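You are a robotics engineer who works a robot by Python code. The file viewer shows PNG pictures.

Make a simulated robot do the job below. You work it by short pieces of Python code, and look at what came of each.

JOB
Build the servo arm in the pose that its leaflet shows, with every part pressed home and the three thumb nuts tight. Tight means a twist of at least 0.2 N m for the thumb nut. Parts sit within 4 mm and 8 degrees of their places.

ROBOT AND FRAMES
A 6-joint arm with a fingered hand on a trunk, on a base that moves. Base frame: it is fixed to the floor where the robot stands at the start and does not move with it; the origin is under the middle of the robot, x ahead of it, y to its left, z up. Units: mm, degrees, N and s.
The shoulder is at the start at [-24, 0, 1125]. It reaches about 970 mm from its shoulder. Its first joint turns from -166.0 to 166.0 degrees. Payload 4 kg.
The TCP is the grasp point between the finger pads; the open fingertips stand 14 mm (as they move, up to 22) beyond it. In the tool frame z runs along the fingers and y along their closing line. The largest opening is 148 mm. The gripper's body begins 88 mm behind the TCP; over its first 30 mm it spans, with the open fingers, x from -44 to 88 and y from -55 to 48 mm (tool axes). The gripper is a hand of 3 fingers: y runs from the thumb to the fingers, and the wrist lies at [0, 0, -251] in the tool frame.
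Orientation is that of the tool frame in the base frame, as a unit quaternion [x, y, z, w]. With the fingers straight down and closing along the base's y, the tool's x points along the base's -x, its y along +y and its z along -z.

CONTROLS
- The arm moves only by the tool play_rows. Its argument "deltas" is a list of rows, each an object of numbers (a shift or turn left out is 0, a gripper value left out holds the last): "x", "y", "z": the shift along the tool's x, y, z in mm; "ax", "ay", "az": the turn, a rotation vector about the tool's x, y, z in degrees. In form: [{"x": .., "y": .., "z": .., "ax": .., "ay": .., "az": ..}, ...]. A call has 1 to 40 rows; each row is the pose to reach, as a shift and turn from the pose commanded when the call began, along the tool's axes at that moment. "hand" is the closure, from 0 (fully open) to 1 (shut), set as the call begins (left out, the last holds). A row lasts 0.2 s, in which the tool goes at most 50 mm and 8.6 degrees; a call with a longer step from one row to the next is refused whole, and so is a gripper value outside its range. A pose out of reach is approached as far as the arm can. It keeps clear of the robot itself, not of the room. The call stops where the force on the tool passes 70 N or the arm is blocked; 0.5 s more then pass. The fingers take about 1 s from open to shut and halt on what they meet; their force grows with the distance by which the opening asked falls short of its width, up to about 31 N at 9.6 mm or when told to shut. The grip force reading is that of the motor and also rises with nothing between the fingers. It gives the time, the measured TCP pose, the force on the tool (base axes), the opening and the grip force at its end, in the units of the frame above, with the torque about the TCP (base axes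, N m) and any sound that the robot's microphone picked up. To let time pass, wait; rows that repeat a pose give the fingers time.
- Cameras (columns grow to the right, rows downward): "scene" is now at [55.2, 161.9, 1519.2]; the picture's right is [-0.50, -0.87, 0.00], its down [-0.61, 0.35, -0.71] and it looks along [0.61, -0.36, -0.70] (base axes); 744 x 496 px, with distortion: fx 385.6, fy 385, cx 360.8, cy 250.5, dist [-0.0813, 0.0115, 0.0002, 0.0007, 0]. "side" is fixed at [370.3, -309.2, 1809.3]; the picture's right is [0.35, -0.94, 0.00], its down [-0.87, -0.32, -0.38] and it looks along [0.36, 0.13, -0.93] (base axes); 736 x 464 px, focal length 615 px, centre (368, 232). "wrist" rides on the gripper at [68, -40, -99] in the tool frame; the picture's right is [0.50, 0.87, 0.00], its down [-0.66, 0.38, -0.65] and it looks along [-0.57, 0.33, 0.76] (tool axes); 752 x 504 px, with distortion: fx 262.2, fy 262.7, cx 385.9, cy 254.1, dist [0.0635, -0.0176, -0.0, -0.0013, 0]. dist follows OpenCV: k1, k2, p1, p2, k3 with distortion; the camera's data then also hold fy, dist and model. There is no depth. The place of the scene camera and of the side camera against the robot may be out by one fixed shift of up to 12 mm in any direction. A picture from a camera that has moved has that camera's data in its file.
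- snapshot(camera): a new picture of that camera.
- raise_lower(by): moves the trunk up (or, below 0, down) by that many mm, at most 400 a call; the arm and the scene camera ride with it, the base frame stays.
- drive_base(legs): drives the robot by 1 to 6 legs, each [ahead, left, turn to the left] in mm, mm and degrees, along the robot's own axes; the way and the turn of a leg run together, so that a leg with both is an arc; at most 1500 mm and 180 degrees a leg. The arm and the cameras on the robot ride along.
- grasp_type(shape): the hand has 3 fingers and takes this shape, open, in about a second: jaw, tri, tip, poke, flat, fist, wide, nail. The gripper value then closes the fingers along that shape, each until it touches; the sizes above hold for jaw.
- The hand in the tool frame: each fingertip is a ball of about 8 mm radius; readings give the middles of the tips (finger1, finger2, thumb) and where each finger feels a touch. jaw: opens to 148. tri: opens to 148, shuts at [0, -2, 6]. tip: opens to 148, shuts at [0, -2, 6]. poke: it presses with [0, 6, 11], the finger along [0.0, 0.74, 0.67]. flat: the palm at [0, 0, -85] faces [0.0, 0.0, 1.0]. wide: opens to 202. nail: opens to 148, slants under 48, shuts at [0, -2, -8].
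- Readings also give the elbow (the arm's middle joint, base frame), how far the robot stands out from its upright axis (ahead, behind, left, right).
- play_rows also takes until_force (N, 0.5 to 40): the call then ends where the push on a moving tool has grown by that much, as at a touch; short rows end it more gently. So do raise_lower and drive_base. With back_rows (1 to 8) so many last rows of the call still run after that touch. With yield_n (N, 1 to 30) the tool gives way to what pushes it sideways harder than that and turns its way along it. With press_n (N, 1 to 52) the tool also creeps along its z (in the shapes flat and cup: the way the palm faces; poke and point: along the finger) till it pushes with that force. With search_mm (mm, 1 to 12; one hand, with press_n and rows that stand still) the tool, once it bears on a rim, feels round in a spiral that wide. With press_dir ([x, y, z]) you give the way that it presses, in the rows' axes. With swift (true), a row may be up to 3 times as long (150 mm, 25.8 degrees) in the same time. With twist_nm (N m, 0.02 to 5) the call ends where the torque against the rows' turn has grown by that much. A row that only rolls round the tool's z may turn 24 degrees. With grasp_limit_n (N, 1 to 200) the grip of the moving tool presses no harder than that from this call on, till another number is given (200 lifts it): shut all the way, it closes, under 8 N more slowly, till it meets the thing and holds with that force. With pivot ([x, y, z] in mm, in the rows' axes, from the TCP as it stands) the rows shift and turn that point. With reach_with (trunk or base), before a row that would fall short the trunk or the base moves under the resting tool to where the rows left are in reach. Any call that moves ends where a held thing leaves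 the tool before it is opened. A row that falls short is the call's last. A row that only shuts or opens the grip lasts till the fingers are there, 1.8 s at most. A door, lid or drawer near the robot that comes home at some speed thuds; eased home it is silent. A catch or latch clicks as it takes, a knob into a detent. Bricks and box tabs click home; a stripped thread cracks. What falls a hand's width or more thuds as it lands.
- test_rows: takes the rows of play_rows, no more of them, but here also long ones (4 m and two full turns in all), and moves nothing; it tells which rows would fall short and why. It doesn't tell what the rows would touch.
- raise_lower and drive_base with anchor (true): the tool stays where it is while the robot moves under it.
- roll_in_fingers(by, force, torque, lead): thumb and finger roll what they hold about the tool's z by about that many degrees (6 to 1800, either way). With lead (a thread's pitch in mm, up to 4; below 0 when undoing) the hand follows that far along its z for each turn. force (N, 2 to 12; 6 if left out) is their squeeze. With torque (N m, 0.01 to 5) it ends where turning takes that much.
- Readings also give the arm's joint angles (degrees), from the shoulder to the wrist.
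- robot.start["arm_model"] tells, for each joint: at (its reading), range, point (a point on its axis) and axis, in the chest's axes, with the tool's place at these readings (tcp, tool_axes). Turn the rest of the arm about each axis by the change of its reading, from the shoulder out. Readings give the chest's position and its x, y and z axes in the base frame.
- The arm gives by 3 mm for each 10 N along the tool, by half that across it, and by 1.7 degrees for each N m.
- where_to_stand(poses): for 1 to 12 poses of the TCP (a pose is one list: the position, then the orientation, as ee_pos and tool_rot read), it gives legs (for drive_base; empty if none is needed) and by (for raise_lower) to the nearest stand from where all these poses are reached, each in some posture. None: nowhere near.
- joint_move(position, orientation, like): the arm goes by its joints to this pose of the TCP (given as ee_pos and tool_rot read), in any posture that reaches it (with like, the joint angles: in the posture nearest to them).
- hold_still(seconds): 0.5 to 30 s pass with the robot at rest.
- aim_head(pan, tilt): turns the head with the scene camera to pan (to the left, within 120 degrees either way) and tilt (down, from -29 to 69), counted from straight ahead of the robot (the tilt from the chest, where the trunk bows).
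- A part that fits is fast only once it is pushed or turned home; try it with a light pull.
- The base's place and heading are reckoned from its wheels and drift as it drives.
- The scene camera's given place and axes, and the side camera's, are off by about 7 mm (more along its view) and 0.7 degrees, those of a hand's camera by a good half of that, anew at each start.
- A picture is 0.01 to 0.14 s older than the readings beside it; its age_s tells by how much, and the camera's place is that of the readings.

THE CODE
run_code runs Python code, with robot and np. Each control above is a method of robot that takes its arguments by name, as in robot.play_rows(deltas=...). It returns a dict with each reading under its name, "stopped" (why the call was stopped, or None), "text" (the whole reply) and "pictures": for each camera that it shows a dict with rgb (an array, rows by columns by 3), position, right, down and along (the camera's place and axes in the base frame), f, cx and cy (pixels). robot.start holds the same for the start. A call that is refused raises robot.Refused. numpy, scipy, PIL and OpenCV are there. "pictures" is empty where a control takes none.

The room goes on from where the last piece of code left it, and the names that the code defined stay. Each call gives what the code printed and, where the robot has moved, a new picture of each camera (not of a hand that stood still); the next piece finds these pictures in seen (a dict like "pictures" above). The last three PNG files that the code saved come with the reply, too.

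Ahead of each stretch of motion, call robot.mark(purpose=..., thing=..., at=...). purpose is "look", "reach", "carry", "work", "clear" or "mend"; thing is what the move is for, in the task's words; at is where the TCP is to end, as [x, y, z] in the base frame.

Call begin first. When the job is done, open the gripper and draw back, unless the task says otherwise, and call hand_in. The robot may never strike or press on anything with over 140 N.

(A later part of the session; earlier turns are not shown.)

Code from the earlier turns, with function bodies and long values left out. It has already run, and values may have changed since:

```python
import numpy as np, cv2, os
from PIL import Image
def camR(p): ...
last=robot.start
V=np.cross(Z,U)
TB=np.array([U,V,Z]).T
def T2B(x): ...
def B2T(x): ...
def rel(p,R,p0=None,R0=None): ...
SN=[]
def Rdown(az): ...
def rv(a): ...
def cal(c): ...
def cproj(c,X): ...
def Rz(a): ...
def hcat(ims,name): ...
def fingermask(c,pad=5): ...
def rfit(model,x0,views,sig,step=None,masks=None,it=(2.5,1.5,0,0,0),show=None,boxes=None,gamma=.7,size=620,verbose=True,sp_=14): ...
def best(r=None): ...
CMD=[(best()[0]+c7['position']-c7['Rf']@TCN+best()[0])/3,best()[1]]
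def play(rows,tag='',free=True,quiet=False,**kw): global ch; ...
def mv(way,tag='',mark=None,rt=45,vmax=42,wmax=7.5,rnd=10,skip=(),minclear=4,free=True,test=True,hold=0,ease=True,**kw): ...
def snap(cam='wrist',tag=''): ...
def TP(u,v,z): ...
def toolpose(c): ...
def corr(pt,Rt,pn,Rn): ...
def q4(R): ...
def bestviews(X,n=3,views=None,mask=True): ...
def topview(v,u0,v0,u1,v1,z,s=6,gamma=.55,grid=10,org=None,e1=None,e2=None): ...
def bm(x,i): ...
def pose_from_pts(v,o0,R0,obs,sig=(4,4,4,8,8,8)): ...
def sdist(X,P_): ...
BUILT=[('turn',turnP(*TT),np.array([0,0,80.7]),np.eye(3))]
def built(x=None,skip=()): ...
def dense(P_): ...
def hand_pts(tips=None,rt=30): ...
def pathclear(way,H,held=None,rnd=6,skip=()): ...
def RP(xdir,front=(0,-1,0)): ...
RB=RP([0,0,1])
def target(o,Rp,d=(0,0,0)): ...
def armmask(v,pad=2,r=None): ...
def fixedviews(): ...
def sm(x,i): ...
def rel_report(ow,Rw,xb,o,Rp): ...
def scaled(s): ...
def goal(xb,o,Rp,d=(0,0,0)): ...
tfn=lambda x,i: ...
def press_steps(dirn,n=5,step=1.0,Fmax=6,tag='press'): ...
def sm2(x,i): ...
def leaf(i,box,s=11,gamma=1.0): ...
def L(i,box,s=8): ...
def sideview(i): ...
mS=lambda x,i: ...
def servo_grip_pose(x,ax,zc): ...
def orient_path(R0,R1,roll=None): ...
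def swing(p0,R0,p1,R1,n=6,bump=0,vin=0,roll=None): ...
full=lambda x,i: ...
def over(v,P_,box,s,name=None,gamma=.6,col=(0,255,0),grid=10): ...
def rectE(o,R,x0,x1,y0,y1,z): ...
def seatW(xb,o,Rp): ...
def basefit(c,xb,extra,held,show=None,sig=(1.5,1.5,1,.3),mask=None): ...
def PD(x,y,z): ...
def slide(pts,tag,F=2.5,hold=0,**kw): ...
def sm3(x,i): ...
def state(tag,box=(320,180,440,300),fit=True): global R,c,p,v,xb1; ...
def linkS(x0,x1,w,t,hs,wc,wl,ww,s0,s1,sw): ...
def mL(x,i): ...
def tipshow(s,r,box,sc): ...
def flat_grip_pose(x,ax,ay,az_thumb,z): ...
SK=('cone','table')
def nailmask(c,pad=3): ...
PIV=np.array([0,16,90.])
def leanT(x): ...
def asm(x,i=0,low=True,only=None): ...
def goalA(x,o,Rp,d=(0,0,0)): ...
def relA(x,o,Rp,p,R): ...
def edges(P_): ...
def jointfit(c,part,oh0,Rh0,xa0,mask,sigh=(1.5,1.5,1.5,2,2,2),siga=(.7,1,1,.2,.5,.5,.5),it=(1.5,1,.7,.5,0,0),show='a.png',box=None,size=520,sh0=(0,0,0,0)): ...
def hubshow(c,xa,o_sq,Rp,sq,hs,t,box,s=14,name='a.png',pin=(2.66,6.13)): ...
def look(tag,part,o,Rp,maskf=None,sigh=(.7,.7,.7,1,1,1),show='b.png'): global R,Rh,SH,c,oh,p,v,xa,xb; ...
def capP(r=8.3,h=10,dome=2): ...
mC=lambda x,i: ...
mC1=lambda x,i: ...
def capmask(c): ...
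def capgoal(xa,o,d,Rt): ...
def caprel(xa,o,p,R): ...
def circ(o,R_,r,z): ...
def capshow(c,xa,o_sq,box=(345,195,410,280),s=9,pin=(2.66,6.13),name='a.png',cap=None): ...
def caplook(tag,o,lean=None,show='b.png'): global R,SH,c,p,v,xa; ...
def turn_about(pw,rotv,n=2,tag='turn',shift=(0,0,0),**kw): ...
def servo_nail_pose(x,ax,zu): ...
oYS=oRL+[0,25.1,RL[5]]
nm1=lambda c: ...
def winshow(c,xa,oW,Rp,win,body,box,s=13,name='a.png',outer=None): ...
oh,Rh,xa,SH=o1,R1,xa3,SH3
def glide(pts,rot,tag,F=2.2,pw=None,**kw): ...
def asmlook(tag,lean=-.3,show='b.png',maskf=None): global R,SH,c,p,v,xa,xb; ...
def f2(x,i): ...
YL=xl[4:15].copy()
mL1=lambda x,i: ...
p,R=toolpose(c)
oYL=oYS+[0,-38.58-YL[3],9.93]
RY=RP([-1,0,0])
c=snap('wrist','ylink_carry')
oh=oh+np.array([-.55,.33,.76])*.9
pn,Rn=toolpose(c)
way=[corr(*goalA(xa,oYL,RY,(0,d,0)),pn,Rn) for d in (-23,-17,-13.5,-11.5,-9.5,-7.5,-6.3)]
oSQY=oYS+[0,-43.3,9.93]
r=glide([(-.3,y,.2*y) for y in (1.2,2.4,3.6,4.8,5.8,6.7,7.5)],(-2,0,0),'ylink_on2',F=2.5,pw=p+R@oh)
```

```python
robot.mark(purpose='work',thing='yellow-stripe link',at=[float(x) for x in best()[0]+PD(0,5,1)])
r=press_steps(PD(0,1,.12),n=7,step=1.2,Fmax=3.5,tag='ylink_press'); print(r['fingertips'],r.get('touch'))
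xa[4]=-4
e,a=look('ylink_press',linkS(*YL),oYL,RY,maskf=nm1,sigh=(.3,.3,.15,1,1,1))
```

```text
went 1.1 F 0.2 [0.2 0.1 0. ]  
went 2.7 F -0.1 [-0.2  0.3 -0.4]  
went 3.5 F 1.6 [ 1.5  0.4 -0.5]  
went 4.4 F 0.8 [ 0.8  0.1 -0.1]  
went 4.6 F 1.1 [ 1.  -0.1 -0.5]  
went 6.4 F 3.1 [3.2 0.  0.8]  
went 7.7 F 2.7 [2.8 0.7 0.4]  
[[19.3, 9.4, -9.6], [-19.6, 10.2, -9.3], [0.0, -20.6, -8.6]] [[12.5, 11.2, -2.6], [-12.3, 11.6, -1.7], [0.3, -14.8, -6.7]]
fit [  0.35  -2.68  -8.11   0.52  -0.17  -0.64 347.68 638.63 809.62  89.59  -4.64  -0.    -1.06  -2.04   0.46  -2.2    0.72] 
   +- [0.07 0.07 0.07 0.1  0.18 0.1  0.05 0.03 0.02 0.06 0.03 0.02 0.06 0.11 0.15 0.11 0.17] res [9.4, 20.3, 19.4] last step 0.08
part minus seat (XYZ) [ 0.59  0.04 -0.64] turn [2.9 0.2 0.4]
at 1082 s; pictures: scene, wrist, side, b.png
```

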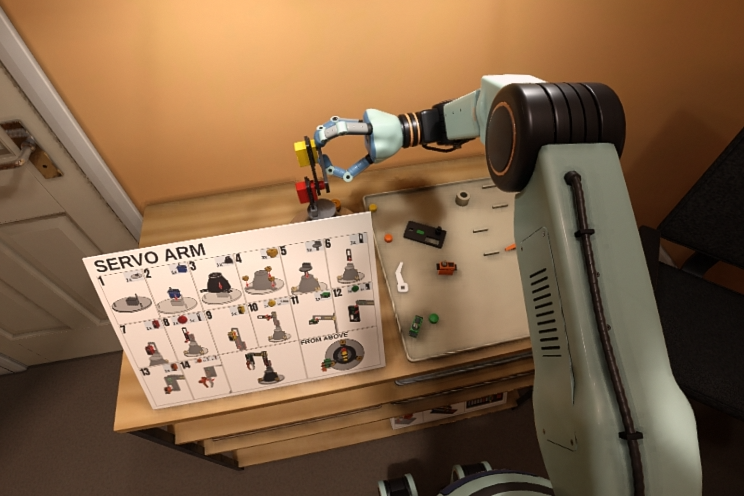

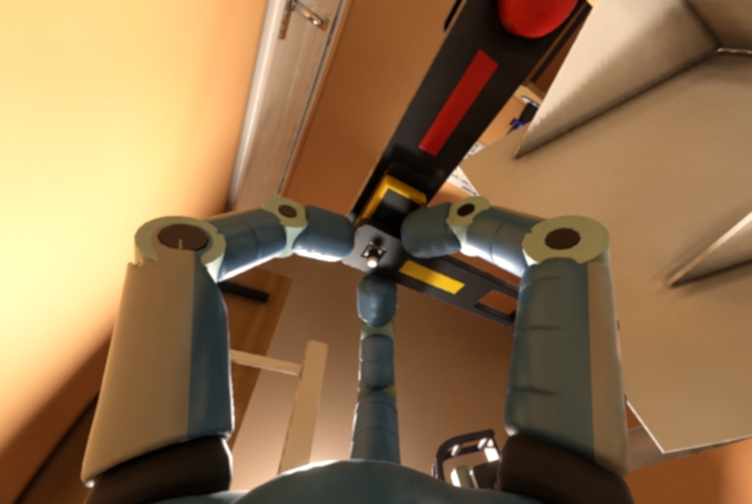

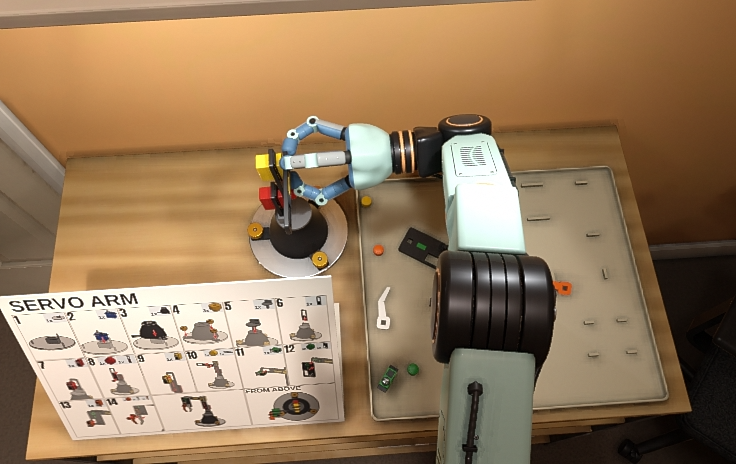

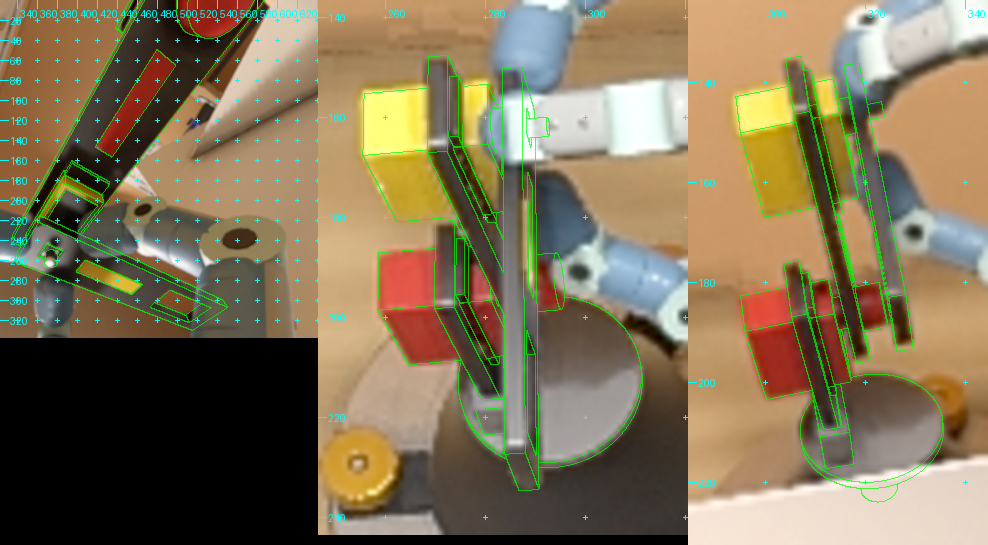

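```python
r=turn_about(p+R@oh,PD(-3.2,0,0),3,'ylink_tilt',shift=PD(0,.3,0)); print(r['fingertips'],r.get('touch'))
if 'heard' not in r:
    r=press_steps(PD(0,1,.1),n=3,step=1.0,Fmax=3.6,tag='ylink_press'); print(r['fingertips'],r.get('touch'))
e,a=look('ylink_press',linkS(*YL),oYL,RY,maskf=nm1,sigh=(.3,.3,.15,1,2,1))
```

```text
[ylink_tilt] t=1083.3 T [ 351.66  635.75 1055.22] dev [ 1.39  0.01 -1.11] F(T) [ 2.3 -0.2  1.1] M(T) [-0.02 -0.   -0.02] open 27.8 grip 6.6 q [  5  54  68  80  93 140]
[[19.3, 9.4, -9.6], [-19.6, 10.2, -9.3], [0.0, -20.6, -8.6]] [[13.4, 11.8, -1.6], [-12.3, 11.9, -1.7], [0.0, -14.4, -5.6]]
went 0.8 F 3.9 [3.9 0.4 0. ]  
[[19.3, 9.4, -9.6], [-19.6, 10.2, -9.3], [0.0, -20.6, -8.6]] [[13.0, 12.1, -1.7], [-11.7, 11.7, -1.8], [0.1, -13.9, -6.0]]
fit [  0.2   -2.13  -8.01   0.33  -0.41   0.25 347.71 638.5  810.54  89.46  -5.05  -0.25  -1.02  -1.76   0.76  -1.99   1.25] 
   +- [0.06 0.07 0.07 0.1  0.18 0.09 0.05 0.03 0.02 0.06 0.03 0.02 0.06 0.11 0.15 0.12 0.18] res [9.8, 20.6, 20.1] last step 0.06
part minus seat (XYZ) [ 0.48 -0.09 -0.26] turn [0.5 0.8 0.1]
at 1084 s; pictures: scene, wrist, side, b.png
```

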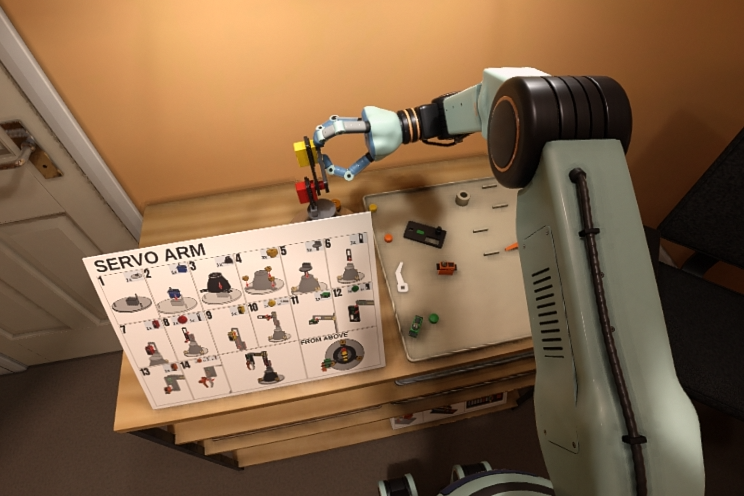

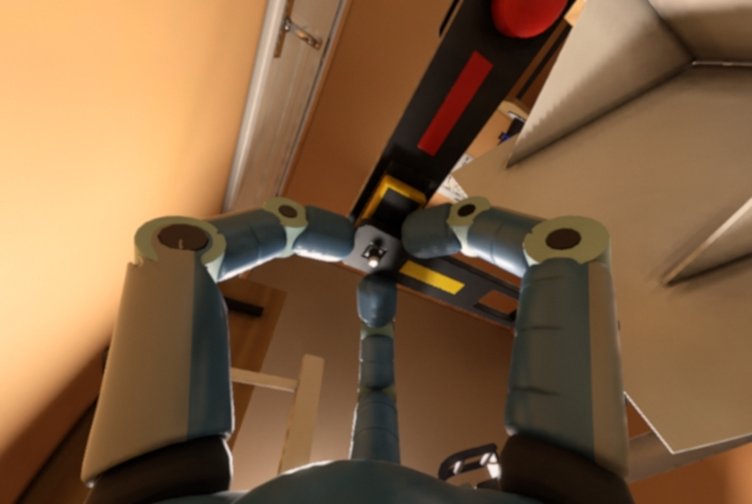

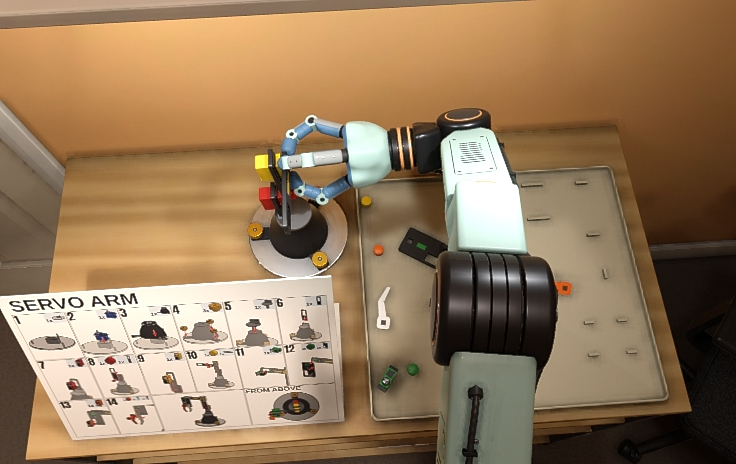

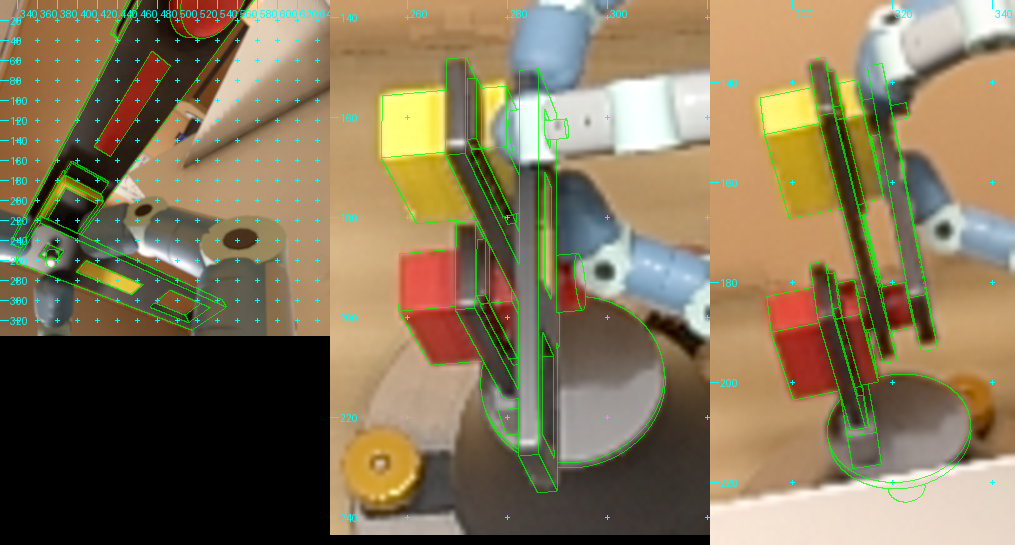

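```python
def press2(dirn,n,step,Fmax,tag):
    dirn=np.array(dirn,float); p0=best()[0]
    for k in range(n):
        row=rel(CMD[0]+dirn*step,CMD[1],*CMD); r=play([row,row],tag,free=False,quiet=True); F=np.array(r.get('mean force',r['wrist_force']))
        print('went %.1f F %.1f'%((best()[0]-p0)@dirn,-F@dirn),B2T(F).round(1),B2T(r['wrist_force']).round(1),r.get('heard',''),r['stopped'] or '')
        if 'heard' in r or -F@dirn>Fmax or r['stopped']: break
    return r
r=press2(PD(0,1,0),3,1.1,4.4,'ylink_press'); print(r['fingertips'],r.get('touch'))
e,a=look('ylink_press',linkS(*YL),oYL,RY,maskf=nm1,sigh=(.3,.3,.15,1,2,1))
```

```text
went 1.4 F 3.8 [ 3.8 -0.1  0.7] [ 3.8 -0.1  0.7] snap 
[[19.3, 9.4, -9.6], [-19.6, 10.2, -9.3], [0.0, -20.6, -8.6]] [[13.2, 11.7, -1.5], [-11.8, 12.2, -1.9], [-0.3, -13.1, -7.0]]
fit [  0.21  -2.06  -8.    -0.04  -0.15  -0.06 346.92 639.26 810.14  89.72  -5.09  -0.    -1.34  -1.74   1.16  -1.83   1.51] 
   +- [0.06 0.08 0.07 0.11 0.19 0.1  0.05 0.03 0.02 0.06 0.03 0.02 0.05 0.12 0.17 0.12 0.18] res [10.3, 21.3, 20.2] last step 0.09
part minus seat (XYZ) [0.4  0.44 0.  ] turn [0.7 0.4 0.2]
at 1084 s; pictures: scene, wrist, side, b.png
```

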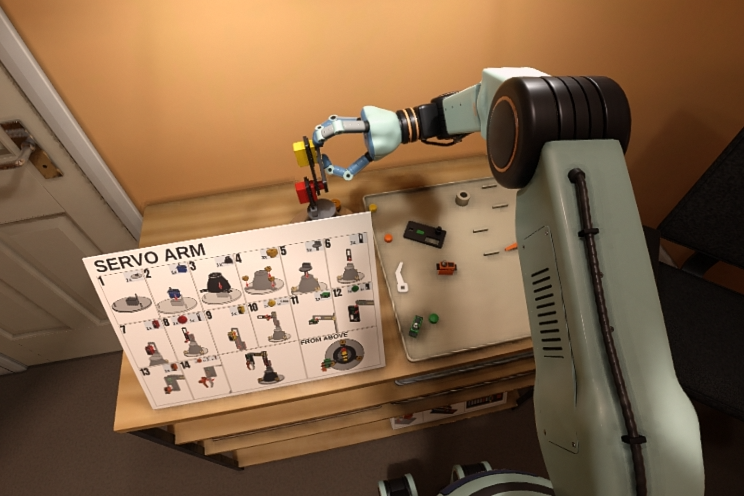

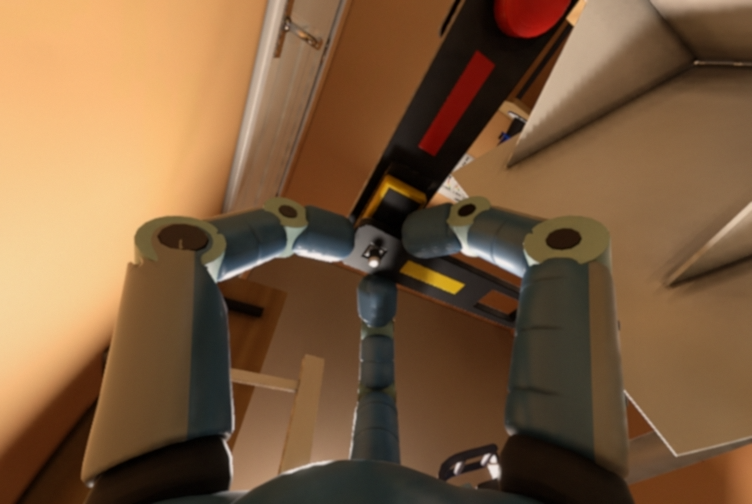

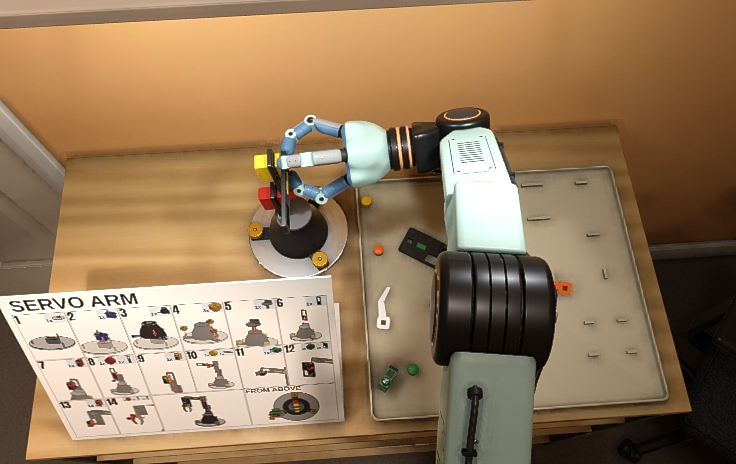

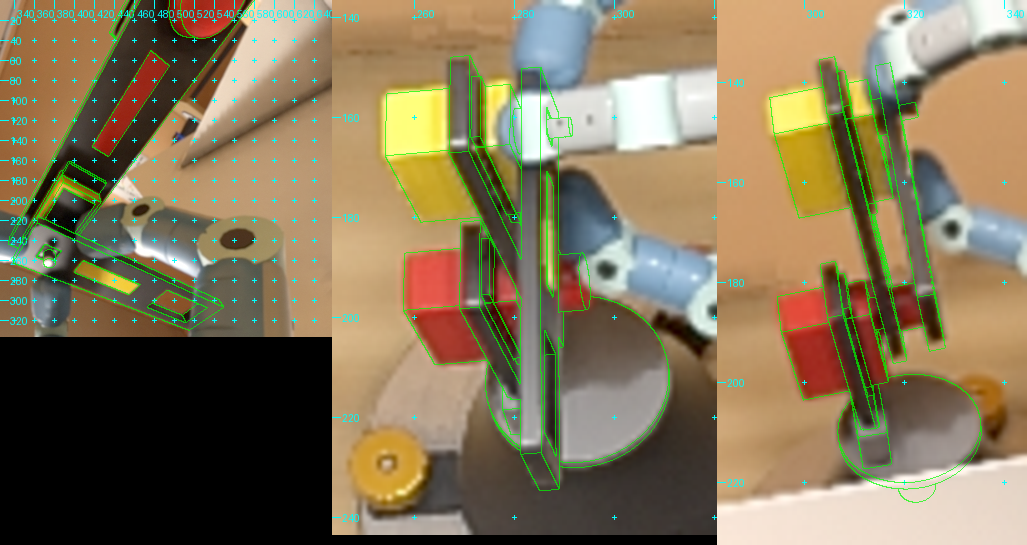

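```python
BUILT.append(('ylink',linkS(*YL),oYL,RY))
def ease(ang,tag,n=4,extra=1.0,yaw=0):
    """undo the build's lean while holding: turn about the bracket's slot"""
    piv=T2B(xa[:3])+TB@Rz(xa[3])@PIV
    return turn_about(piv,PD(ang,0,yaw),n,tag,shift=PD(0,-extra,0))
robot.mark(purpose='clear',thing='yellow-stripe link',at=[float(x) for x in best()[0]+PD(0,-50,0)])
r=ease(5.2,'ylink_ease')
r=slide([(0,0,0),(0,-1,0),(0,-4,0),(0,-12,0),(0,-25,0),(0,-36,0),(0,-40,0)],'ylink_off',F=0,hand=.76)
asmlook('asm10',1.0)
WV=[s for s in SN if s['cam']=='wrist' and 'pf' in s]
print(bestviews(TP(469.5,687.3,812),6))
sv,cv_=fixedviews(); topview(sv,430,640,530,740,812,6).save('a.png')
```

```text
[ylink_ease] t=1085.5 T [ 362.27  635.7  1053.78] dev [-0.95  0.01 -0.31] F(T) [-0.5  0.3  2. ] M(T) [ 0.01 -0.04 -0.03] open 27.9 grip 3.9 q [  6  56  67  83  97 139]
[ylink_off] t=1088.1 T [ 402.57  635.36 1052.61] dev [-0.65 -0.13 -1.49] F(T) [ 0.8 -0.7 -0.5] M(T) [ 0.    0.01 -0.02] open 34.7 grip 0.0 q [ 10  58  64  81 100 140]
   went (plate XYZ) [ -0.1 -40.3  -1.2]
fit [  0.21  -2.06  -8.     0.     0.     0.   346.95 638.89 809.1   90.41   0.52  -0.28  -0.89  -0.73   0.07  -0.4   -0.06] 
   +- [0.   0.   0.   0.   0.   0.   0.05 0.03 0.02 0.06 0.03 0.02 0.05 0.09 0.12 0.11 0.16] res [11.2, 17.1, 18.2] last step 0.08
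[(np.float64(113.25205543877179), 134, 110, np.float64(0.97), [469.0, 88.0]), (np.float64(117.92854191507062), 125, 113, np.float64(0.94), [493.0, 110.0]), (np.float64(120.2981547766305), 133, 115, np.float64(0.94), [494.0, 112.0]), (np.float64(120.77587834373499), 127, 114, np.float64(0.92), [499.0, 124.0]), (np.float64(135.85729622586751), 129, 129, np.float64(0.93), [488.0, 125.0]), (np.float64(147.42919027225147), 130, 138, np.float64(0.91), [495.0, 134.0])]
at 1088 s; pictures: scene, wrist, side, b.png, a.png
```

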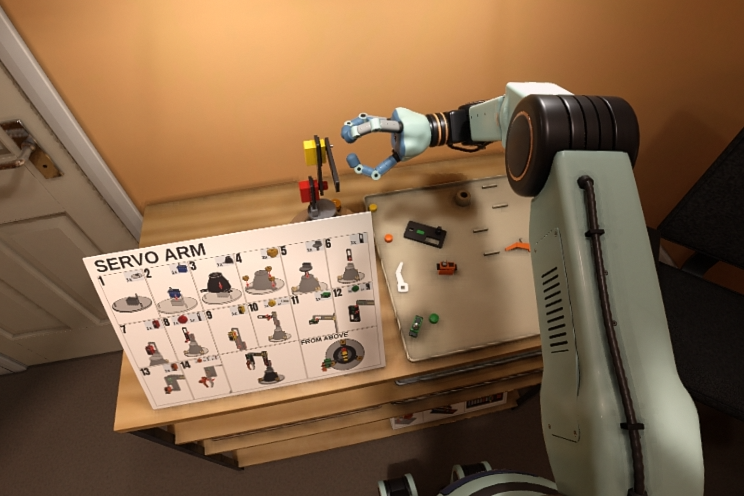

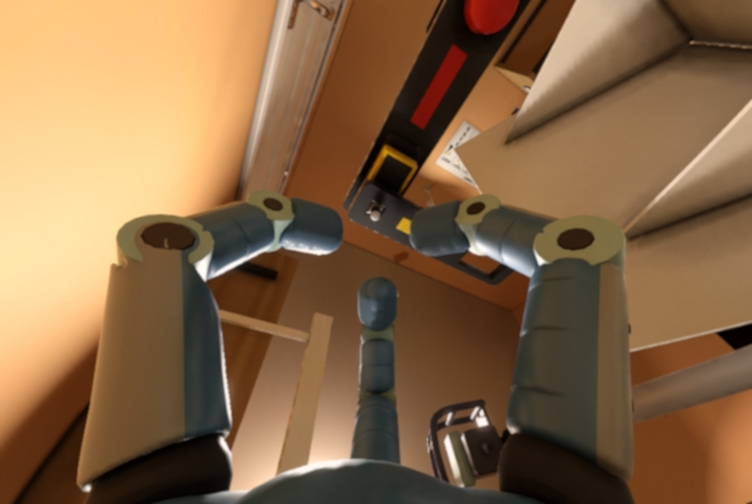

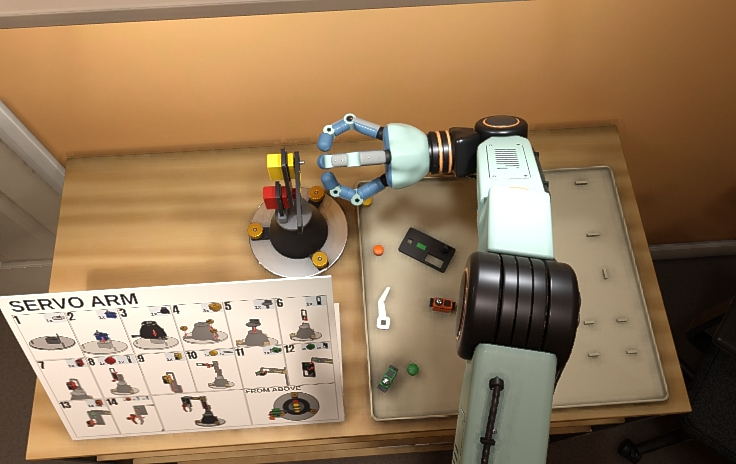

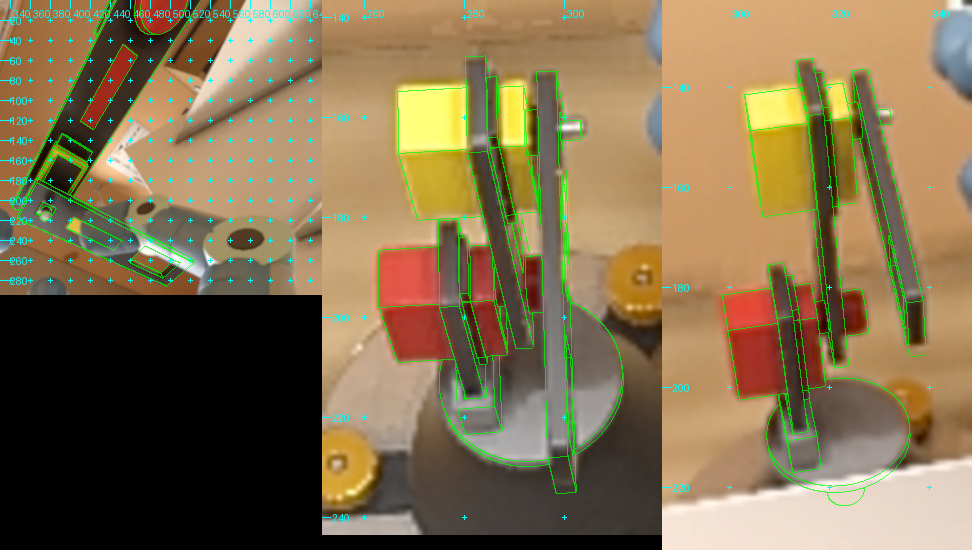

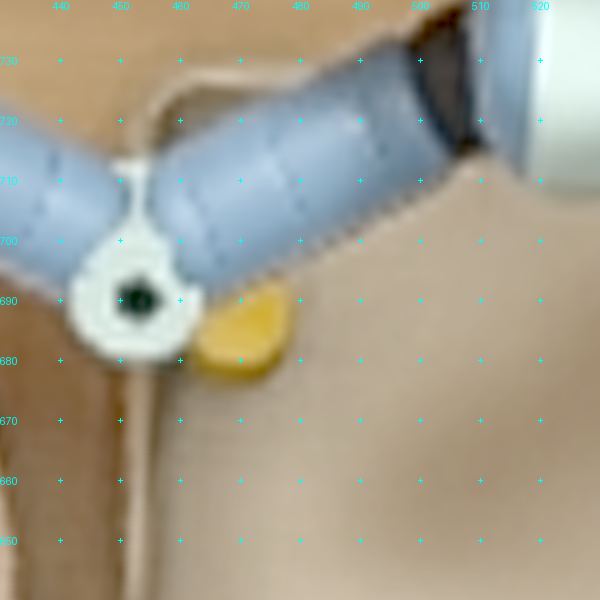

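```python
ids=[134,125,127,130,190]
vs=[cal(SN[i]) for i in ids[:4]]
hcat([topview(w,435,650,515,740,z,5) for w,z in ((vs[0],815),(vs[2],815),(vs[0],806),(vs[2],806))],'a.png')
print([B2T(w['position']).round(0) for w in vs])
xc=rfit(mC,np.r_[469.5,687.3,805.8,8.7,9.4,np.zeros(8)],vs,[4,4,.3,1,3]+[.7]*8,step=[.25]*13,masks=[fingermask(SN[i],3) for i in ids[:4]],show='b.png',size=420,it=(3,2,1.5,1,0,0))
```

```text
[array([471., 716., 919.]), array([468., 727., 918.]), array([464., 731., 917.]), array([449., 740., 938.])]
fit [469.85 686.67 805.79   8.98   7.62  -0.48   0.45  -0.13  -0.78   0.12   0.18   0.5    0.13] 
   +- [0.35 0.35 0.15 0.02 0.12 0.35 0.35 0.35 0.35 0.35 0.35 0.35 0.35] res [4.0, 4.6, 5.1, 5.2] last step 0.03
at 1088 s; pictures: a.png, b.png
```

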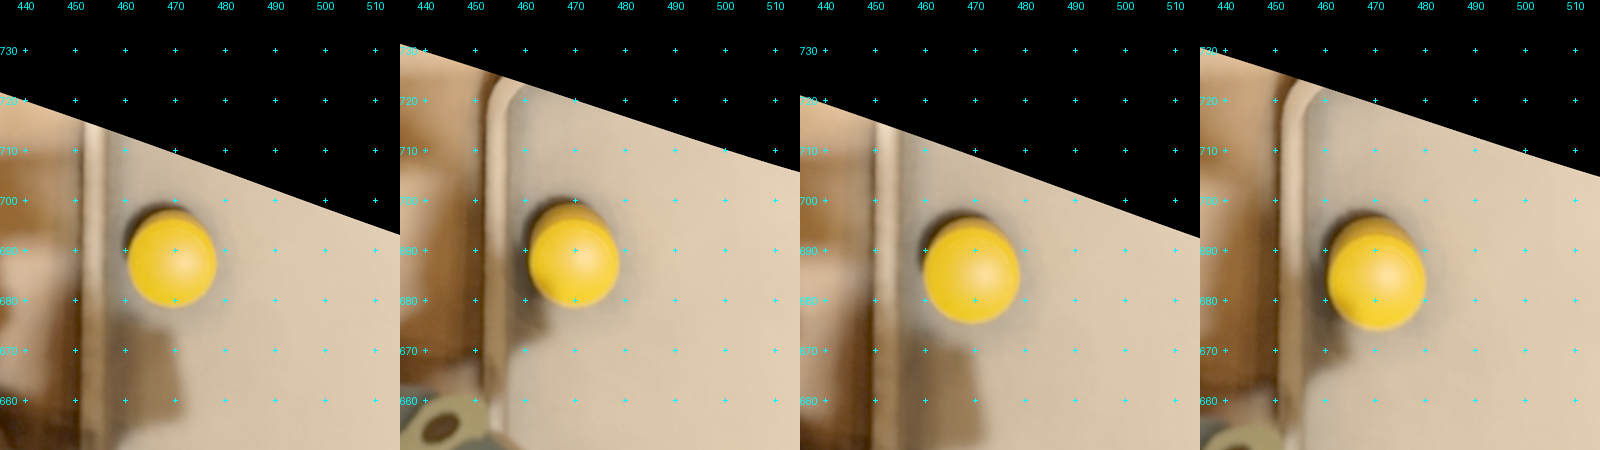

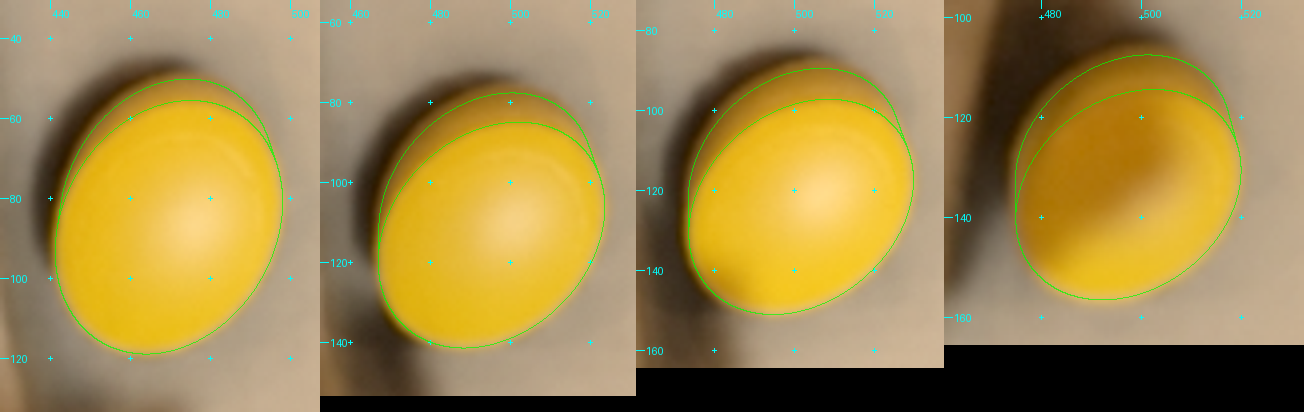

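```python
cand=[]
for s in WV:
    w=cal(s); X=TP(454,680,813); Xc=(X-w['position'])@camR(w)
    if Xc[2]<30 or np.hypot(Xc[0],Xc[1])>1.5*Xc[2]: continue
    uv=cproj(w,X)[0]
    if 20<uv[0]<730 and 20<uv[1]<480 and not(uv[1]>170 and 120<uv[0]<640): cand.append((round(np.linalg.norm(Xc)),s['id'],s['tag'],B2T(w['position']).round(0).tolist()))
print(sorted(cand)[:40])
ids=[i for d,i,t,q in sorted(cand) if abs(q[0]-454)>45][:4]; print(ids)
hcat([topview(cal(SN[i]),435,640,495,730,815,6) for i in ids+[134]],'a.png')
```

```text
[(113, 134, 'n3_hold', [471.0, 716.0, 919.0]), (115, 125, 'n_turn', [468.0, 727.0, 918.0]), (116, 127, 'n_tight', [464.0, 731.0, 917.0]), (116, 133, 'n_tight', [456.0, 725.0, 920.0]), (132, 129, 'n_tight', [468.0, 736.0, 931.0]), (139, 130, 'n3_open', [449.0, 740.0, 938.0]), (147, 141, 'up', [404.0, 728.0, 943.0]), (161, 109, 'n_tight', [386.0, 619.0, 946.0]), (162, 114, 'n3_carry', [405.0, 729.0, 960.0]), (163, 105, 'n_turn', [385.0, 619.0, 947.0]), (163, 107, 'n_tight', [384.0, 619.0, 947.0]), (175, 135, 'n3_off', [465.0, 733.0, 980.0]), (181, 76, 'n2_on3', [341.0, 612.0, 937.0]), (190, 74, 'n2_on', [341.0, 613.0, 950.0]), (190, 75, 'n2_on2', [341.0, 613.0, 950.0]), (191, 73, 'n2_over', [342.0, 613.0, 953.0]), (195, 71, 'n2_carry', [343.0, 619.0, 961.0]), (203, 198, 'asm7', [496.0, 733.0, 1004.0]), (204, 11, 'still', [339.0, 559.0, 930.0]), (221, 110, 'n2_off', [390.0, 599.0, 1008.0]), (228, 55, 'n_turn', [259.0, 713.0, 925.0]), (228, 57, 'n_turn', [259.0, 713.0, 925.0]), (230, 51, 'n_turn', [259.0, 714.0, 929.0]), (237, 10, 'plate2', [332.0, 562.0, 979.0]), (316, 8, 'plate1', [324.0, 560.0, 1075.0]), (512, 2, 'A', [323.0, 215.0, 984.0]), (513, 0, 'D', [320.0, 274.0, 1096.0])]
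[141, 109, 114, 105]
at 1088 s; pictures: a.png
```

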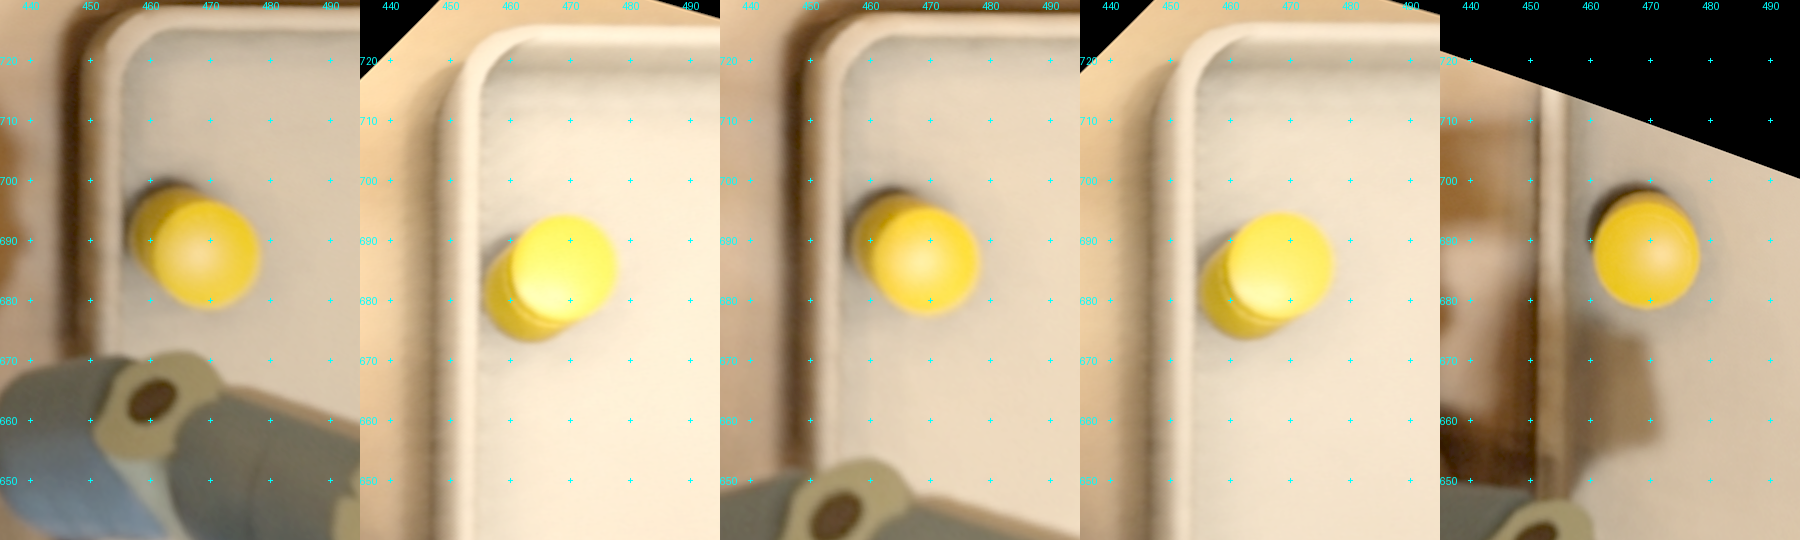

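```python
XC=np.array([469.5,687.0,805.8]); R0v=Rdown(30); Rg=rv(V*5)@R0v; print(B2T(Rg[:,2]))
pg=TP(XC[0],XC[1],815.2+14)-Rg[:,2]*0
robot.mark(purpose='reach',thing='yellow cap',at=[float(x) for x in TP(XC[0],XC[1],815)])
p0,R0=best()
pa=p0+PD(0,-25,0)
sw=swing(pa,R0,pg+[0,0,22],Rg,7,bump=10,vin=5)
sw=[(w[0]+T2B([95,0,0])*np.sin(np.pi*(k+1)/7)*.9,w[1]) for k,w in enumerate(sw)]
way=[corr(*w,p0,R0) for w in [(pa,R0)]+sw+[(pg,Rg)]]
print([B2T(w[0]).round(0).tolist() for w in way])
qs=pathclear(way,hand_pts(last['fingertips']),rnd=10); print(np.round(qs)[::4])
```

```text
[-0.09  0.   -1.  ]
tilt 84 roll -30
[[428.0, 635.0, 1054.0], [445.0, 640.0, 1030.0], [466.0, 646.0, 1004.0], [482.0, 653.0, 978.0], [491.0, 660.0, 949.0], [491.0, 668.0, 918.0], [483.0, 678.0, 886.0], [470.0, 687.0, 853.0], [470.0, 687.0, 831.0]]
hand [46, 58, 62, 69, 78, 87, 96, 103, 110, 113, 111, 106, 98, 88, 78, 61, 40, 33]
floor [961, 962, 963, 965, 967, 966, 957, 948, 939, 930, 920, 908, 896, 884, 871, 858, 838, 828]
rows 18 ikerr 0.0 maxdq 6.3 qend [ -4.  61.   0.  52.   5.  59. 148.] {'leaflet': (97, 34, 17), 'table': (14, 8, 17), 'wall': (52, 31, 16)}
[[ 11.  58.   0.  63.  81. 102. 141.]
 [ 13.  56.   0.  58.  64.  93. 137.]
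 [ 11.  55.   0.  56.  47.  81. 134.]
 [  4.  55.   0.  56.  27.  68. 137.]
 [ -4.  60.   0.  52.   5.  60. 148.]]
at 1088 s; pictures: none, as the robot has not moved
```

```python
r=mv(way,'to_ycap',rt=20,vmax=32,wmax=8,hold=1,hand=.96,skip=SK); print(r['fingertips'])
c=snap('wrist','to_ycap'); v=cal(c)
x1=rfit(mC1,XC,[v],[3,3,.2],step=[.25]*3,masks=[nailmask(c,1)],show='a.png',it=(3,2,1.5,1,0,0),size=400)
```

```text
[to_ycap] t=1091.5 T [469.44 687.61 828.55] dev [-0.71  0.48 -2.14] F(T) [-0.1 -0.4  0.3] M(T) [-0.01  0.05  0.  ] open 6.3 grip 0.1 q [ -4  62  51   5  59 148]
[[9.1, 6.9, -8.6], [-10.2, 5.0, -7.9], [0.0, -10.7, -8.1]]
fit [469.6  688.52 805.76] 
   +- [0.18 0.18 0.2 ] res [8.0] last step 0.05
at 1091 s; pictures: scene, wrist, side, a.png
```

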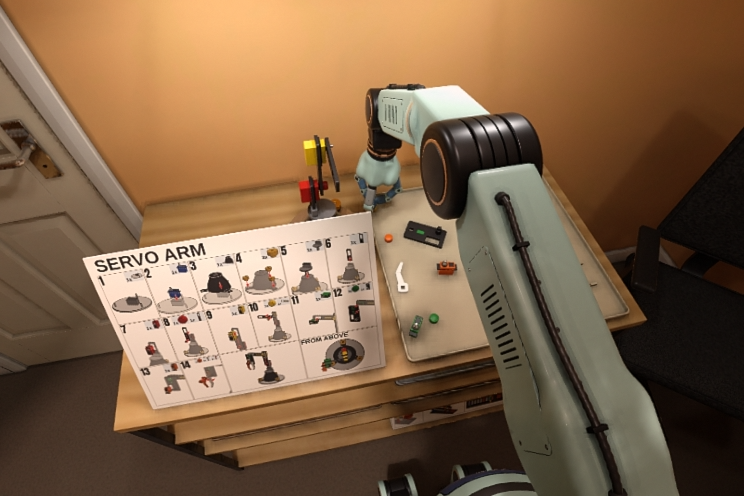

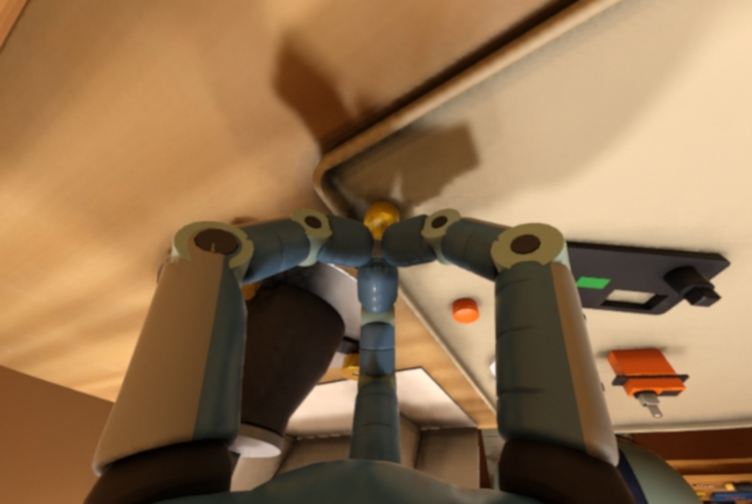

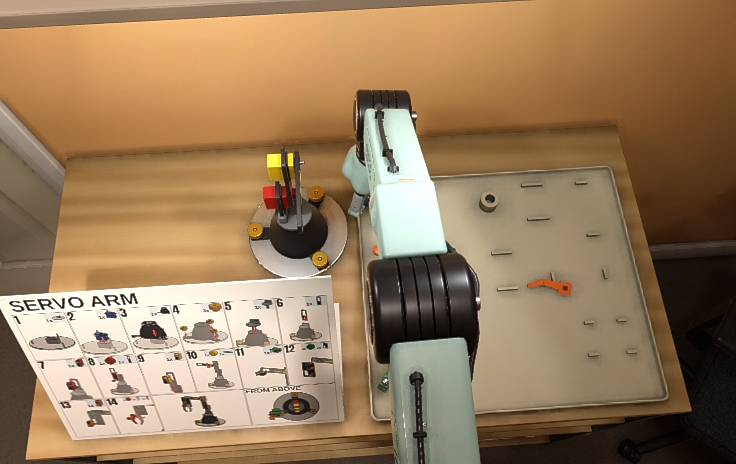

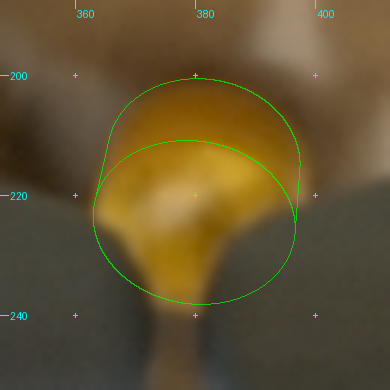

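```python
import inspect
c=snap('wrist','ycap0'); v=cal(c)
print(B2T(best()[0]), last['fingertips'], last['opening'])
cp=TP(469.6,687.5,815.2)
E=[circ(cp,np.eye(3),8.7,z) for z in (0,-9.4)]
uv=cproj(v,cp[None])[0]; print(uv)
box=(uv[0]-70,uv[1]-70,uv[0]+70,uv[1]+70)
hcat([over(v,E,box,5,gamma=.6),Image.fromarray(c['rgb'])],'a.png')
s=snap('side'); Image.fromarray(s['rgb']).resize((1472,928)).save('b.png')
```

```text
[469.44 687.61 828.55] [[9.1, 6.9, -8.6], [-10.2, 5.0, -7.9], [0.0, -10.7, -8.1]] 6.3
[380.75 226.58]
at 1091 s; pictures: a.png, b.png
```

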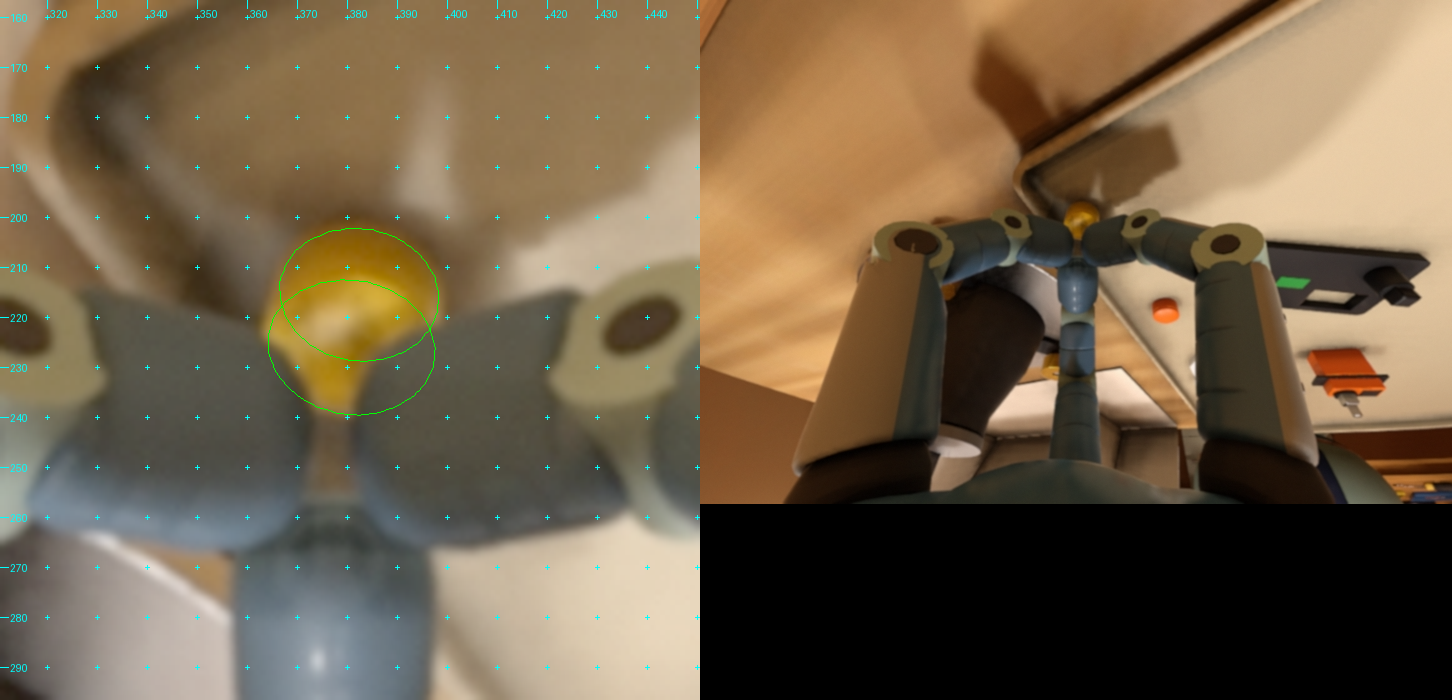

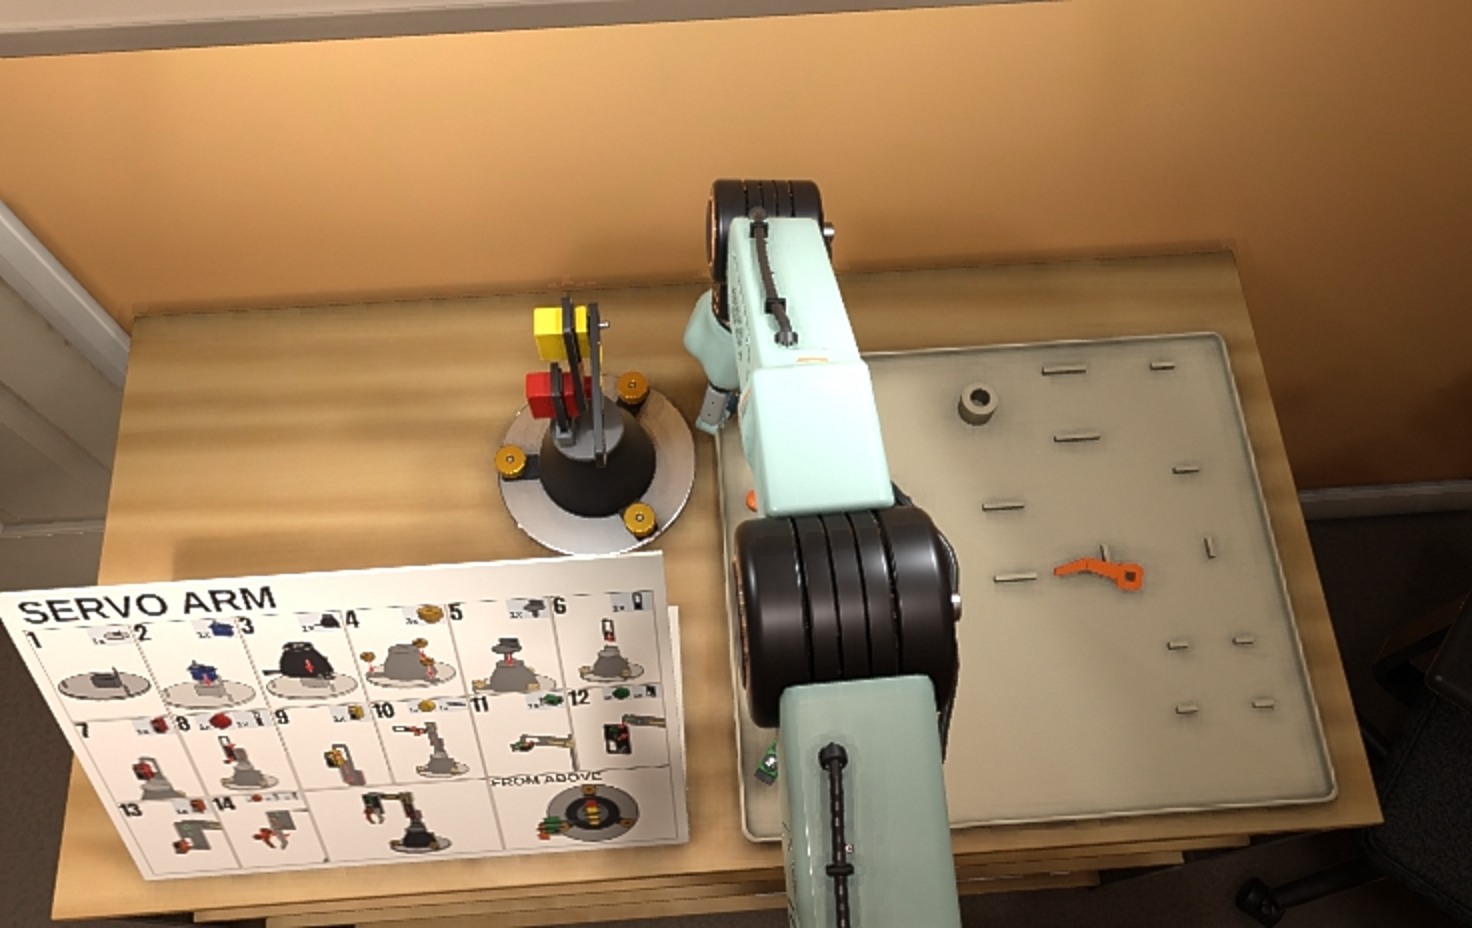

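```python
robot.mark(purpose='reach',thing='yellow cap',at=[float(x) for x in TP(469.8,687.5,814)])
p0=best()[0]
rows=[rel(CMD[0]+np.array([0,0,-d])+T2B([.3,0,0]),CMD[1],*CMD) for d in (4,8,10.5,12,13,14,15,16)]
r=play(rows,'touch cap',free=False,until_force=2.0); print(r['fingertips'],r.get('touch'))
c=snap('wrist','ycap1'); v=cal(c)
hcat([over(v,E,box,5,gamma=.6),Image.fromarray(c['rgb'])],'a.png')
```

```text
[touch cap] t=1093.9 T [470.54 686.93 814.46] dev [ 0.3  -0.34  0.41] F(T) [ 0.5 -0.1  1.7] M(T) [-0.02  0.01  0.  ] open 6.3 grip 0.2 q [ -4  63  51   5  58 148]
   STOP: stopped in row 8: the force on the tool changed by as much as was asked; the commanded pose now lies on the row's line, as far along as the tool got
[[9.0, 6.3, -9.9], [-10.2, 5.0, -7.9], [0.0, -10.7, -8.1]] [[6.0, 2.6, -0.7], None, None]
at 1094 s; pictures: scene, wrist, side, a.png
```

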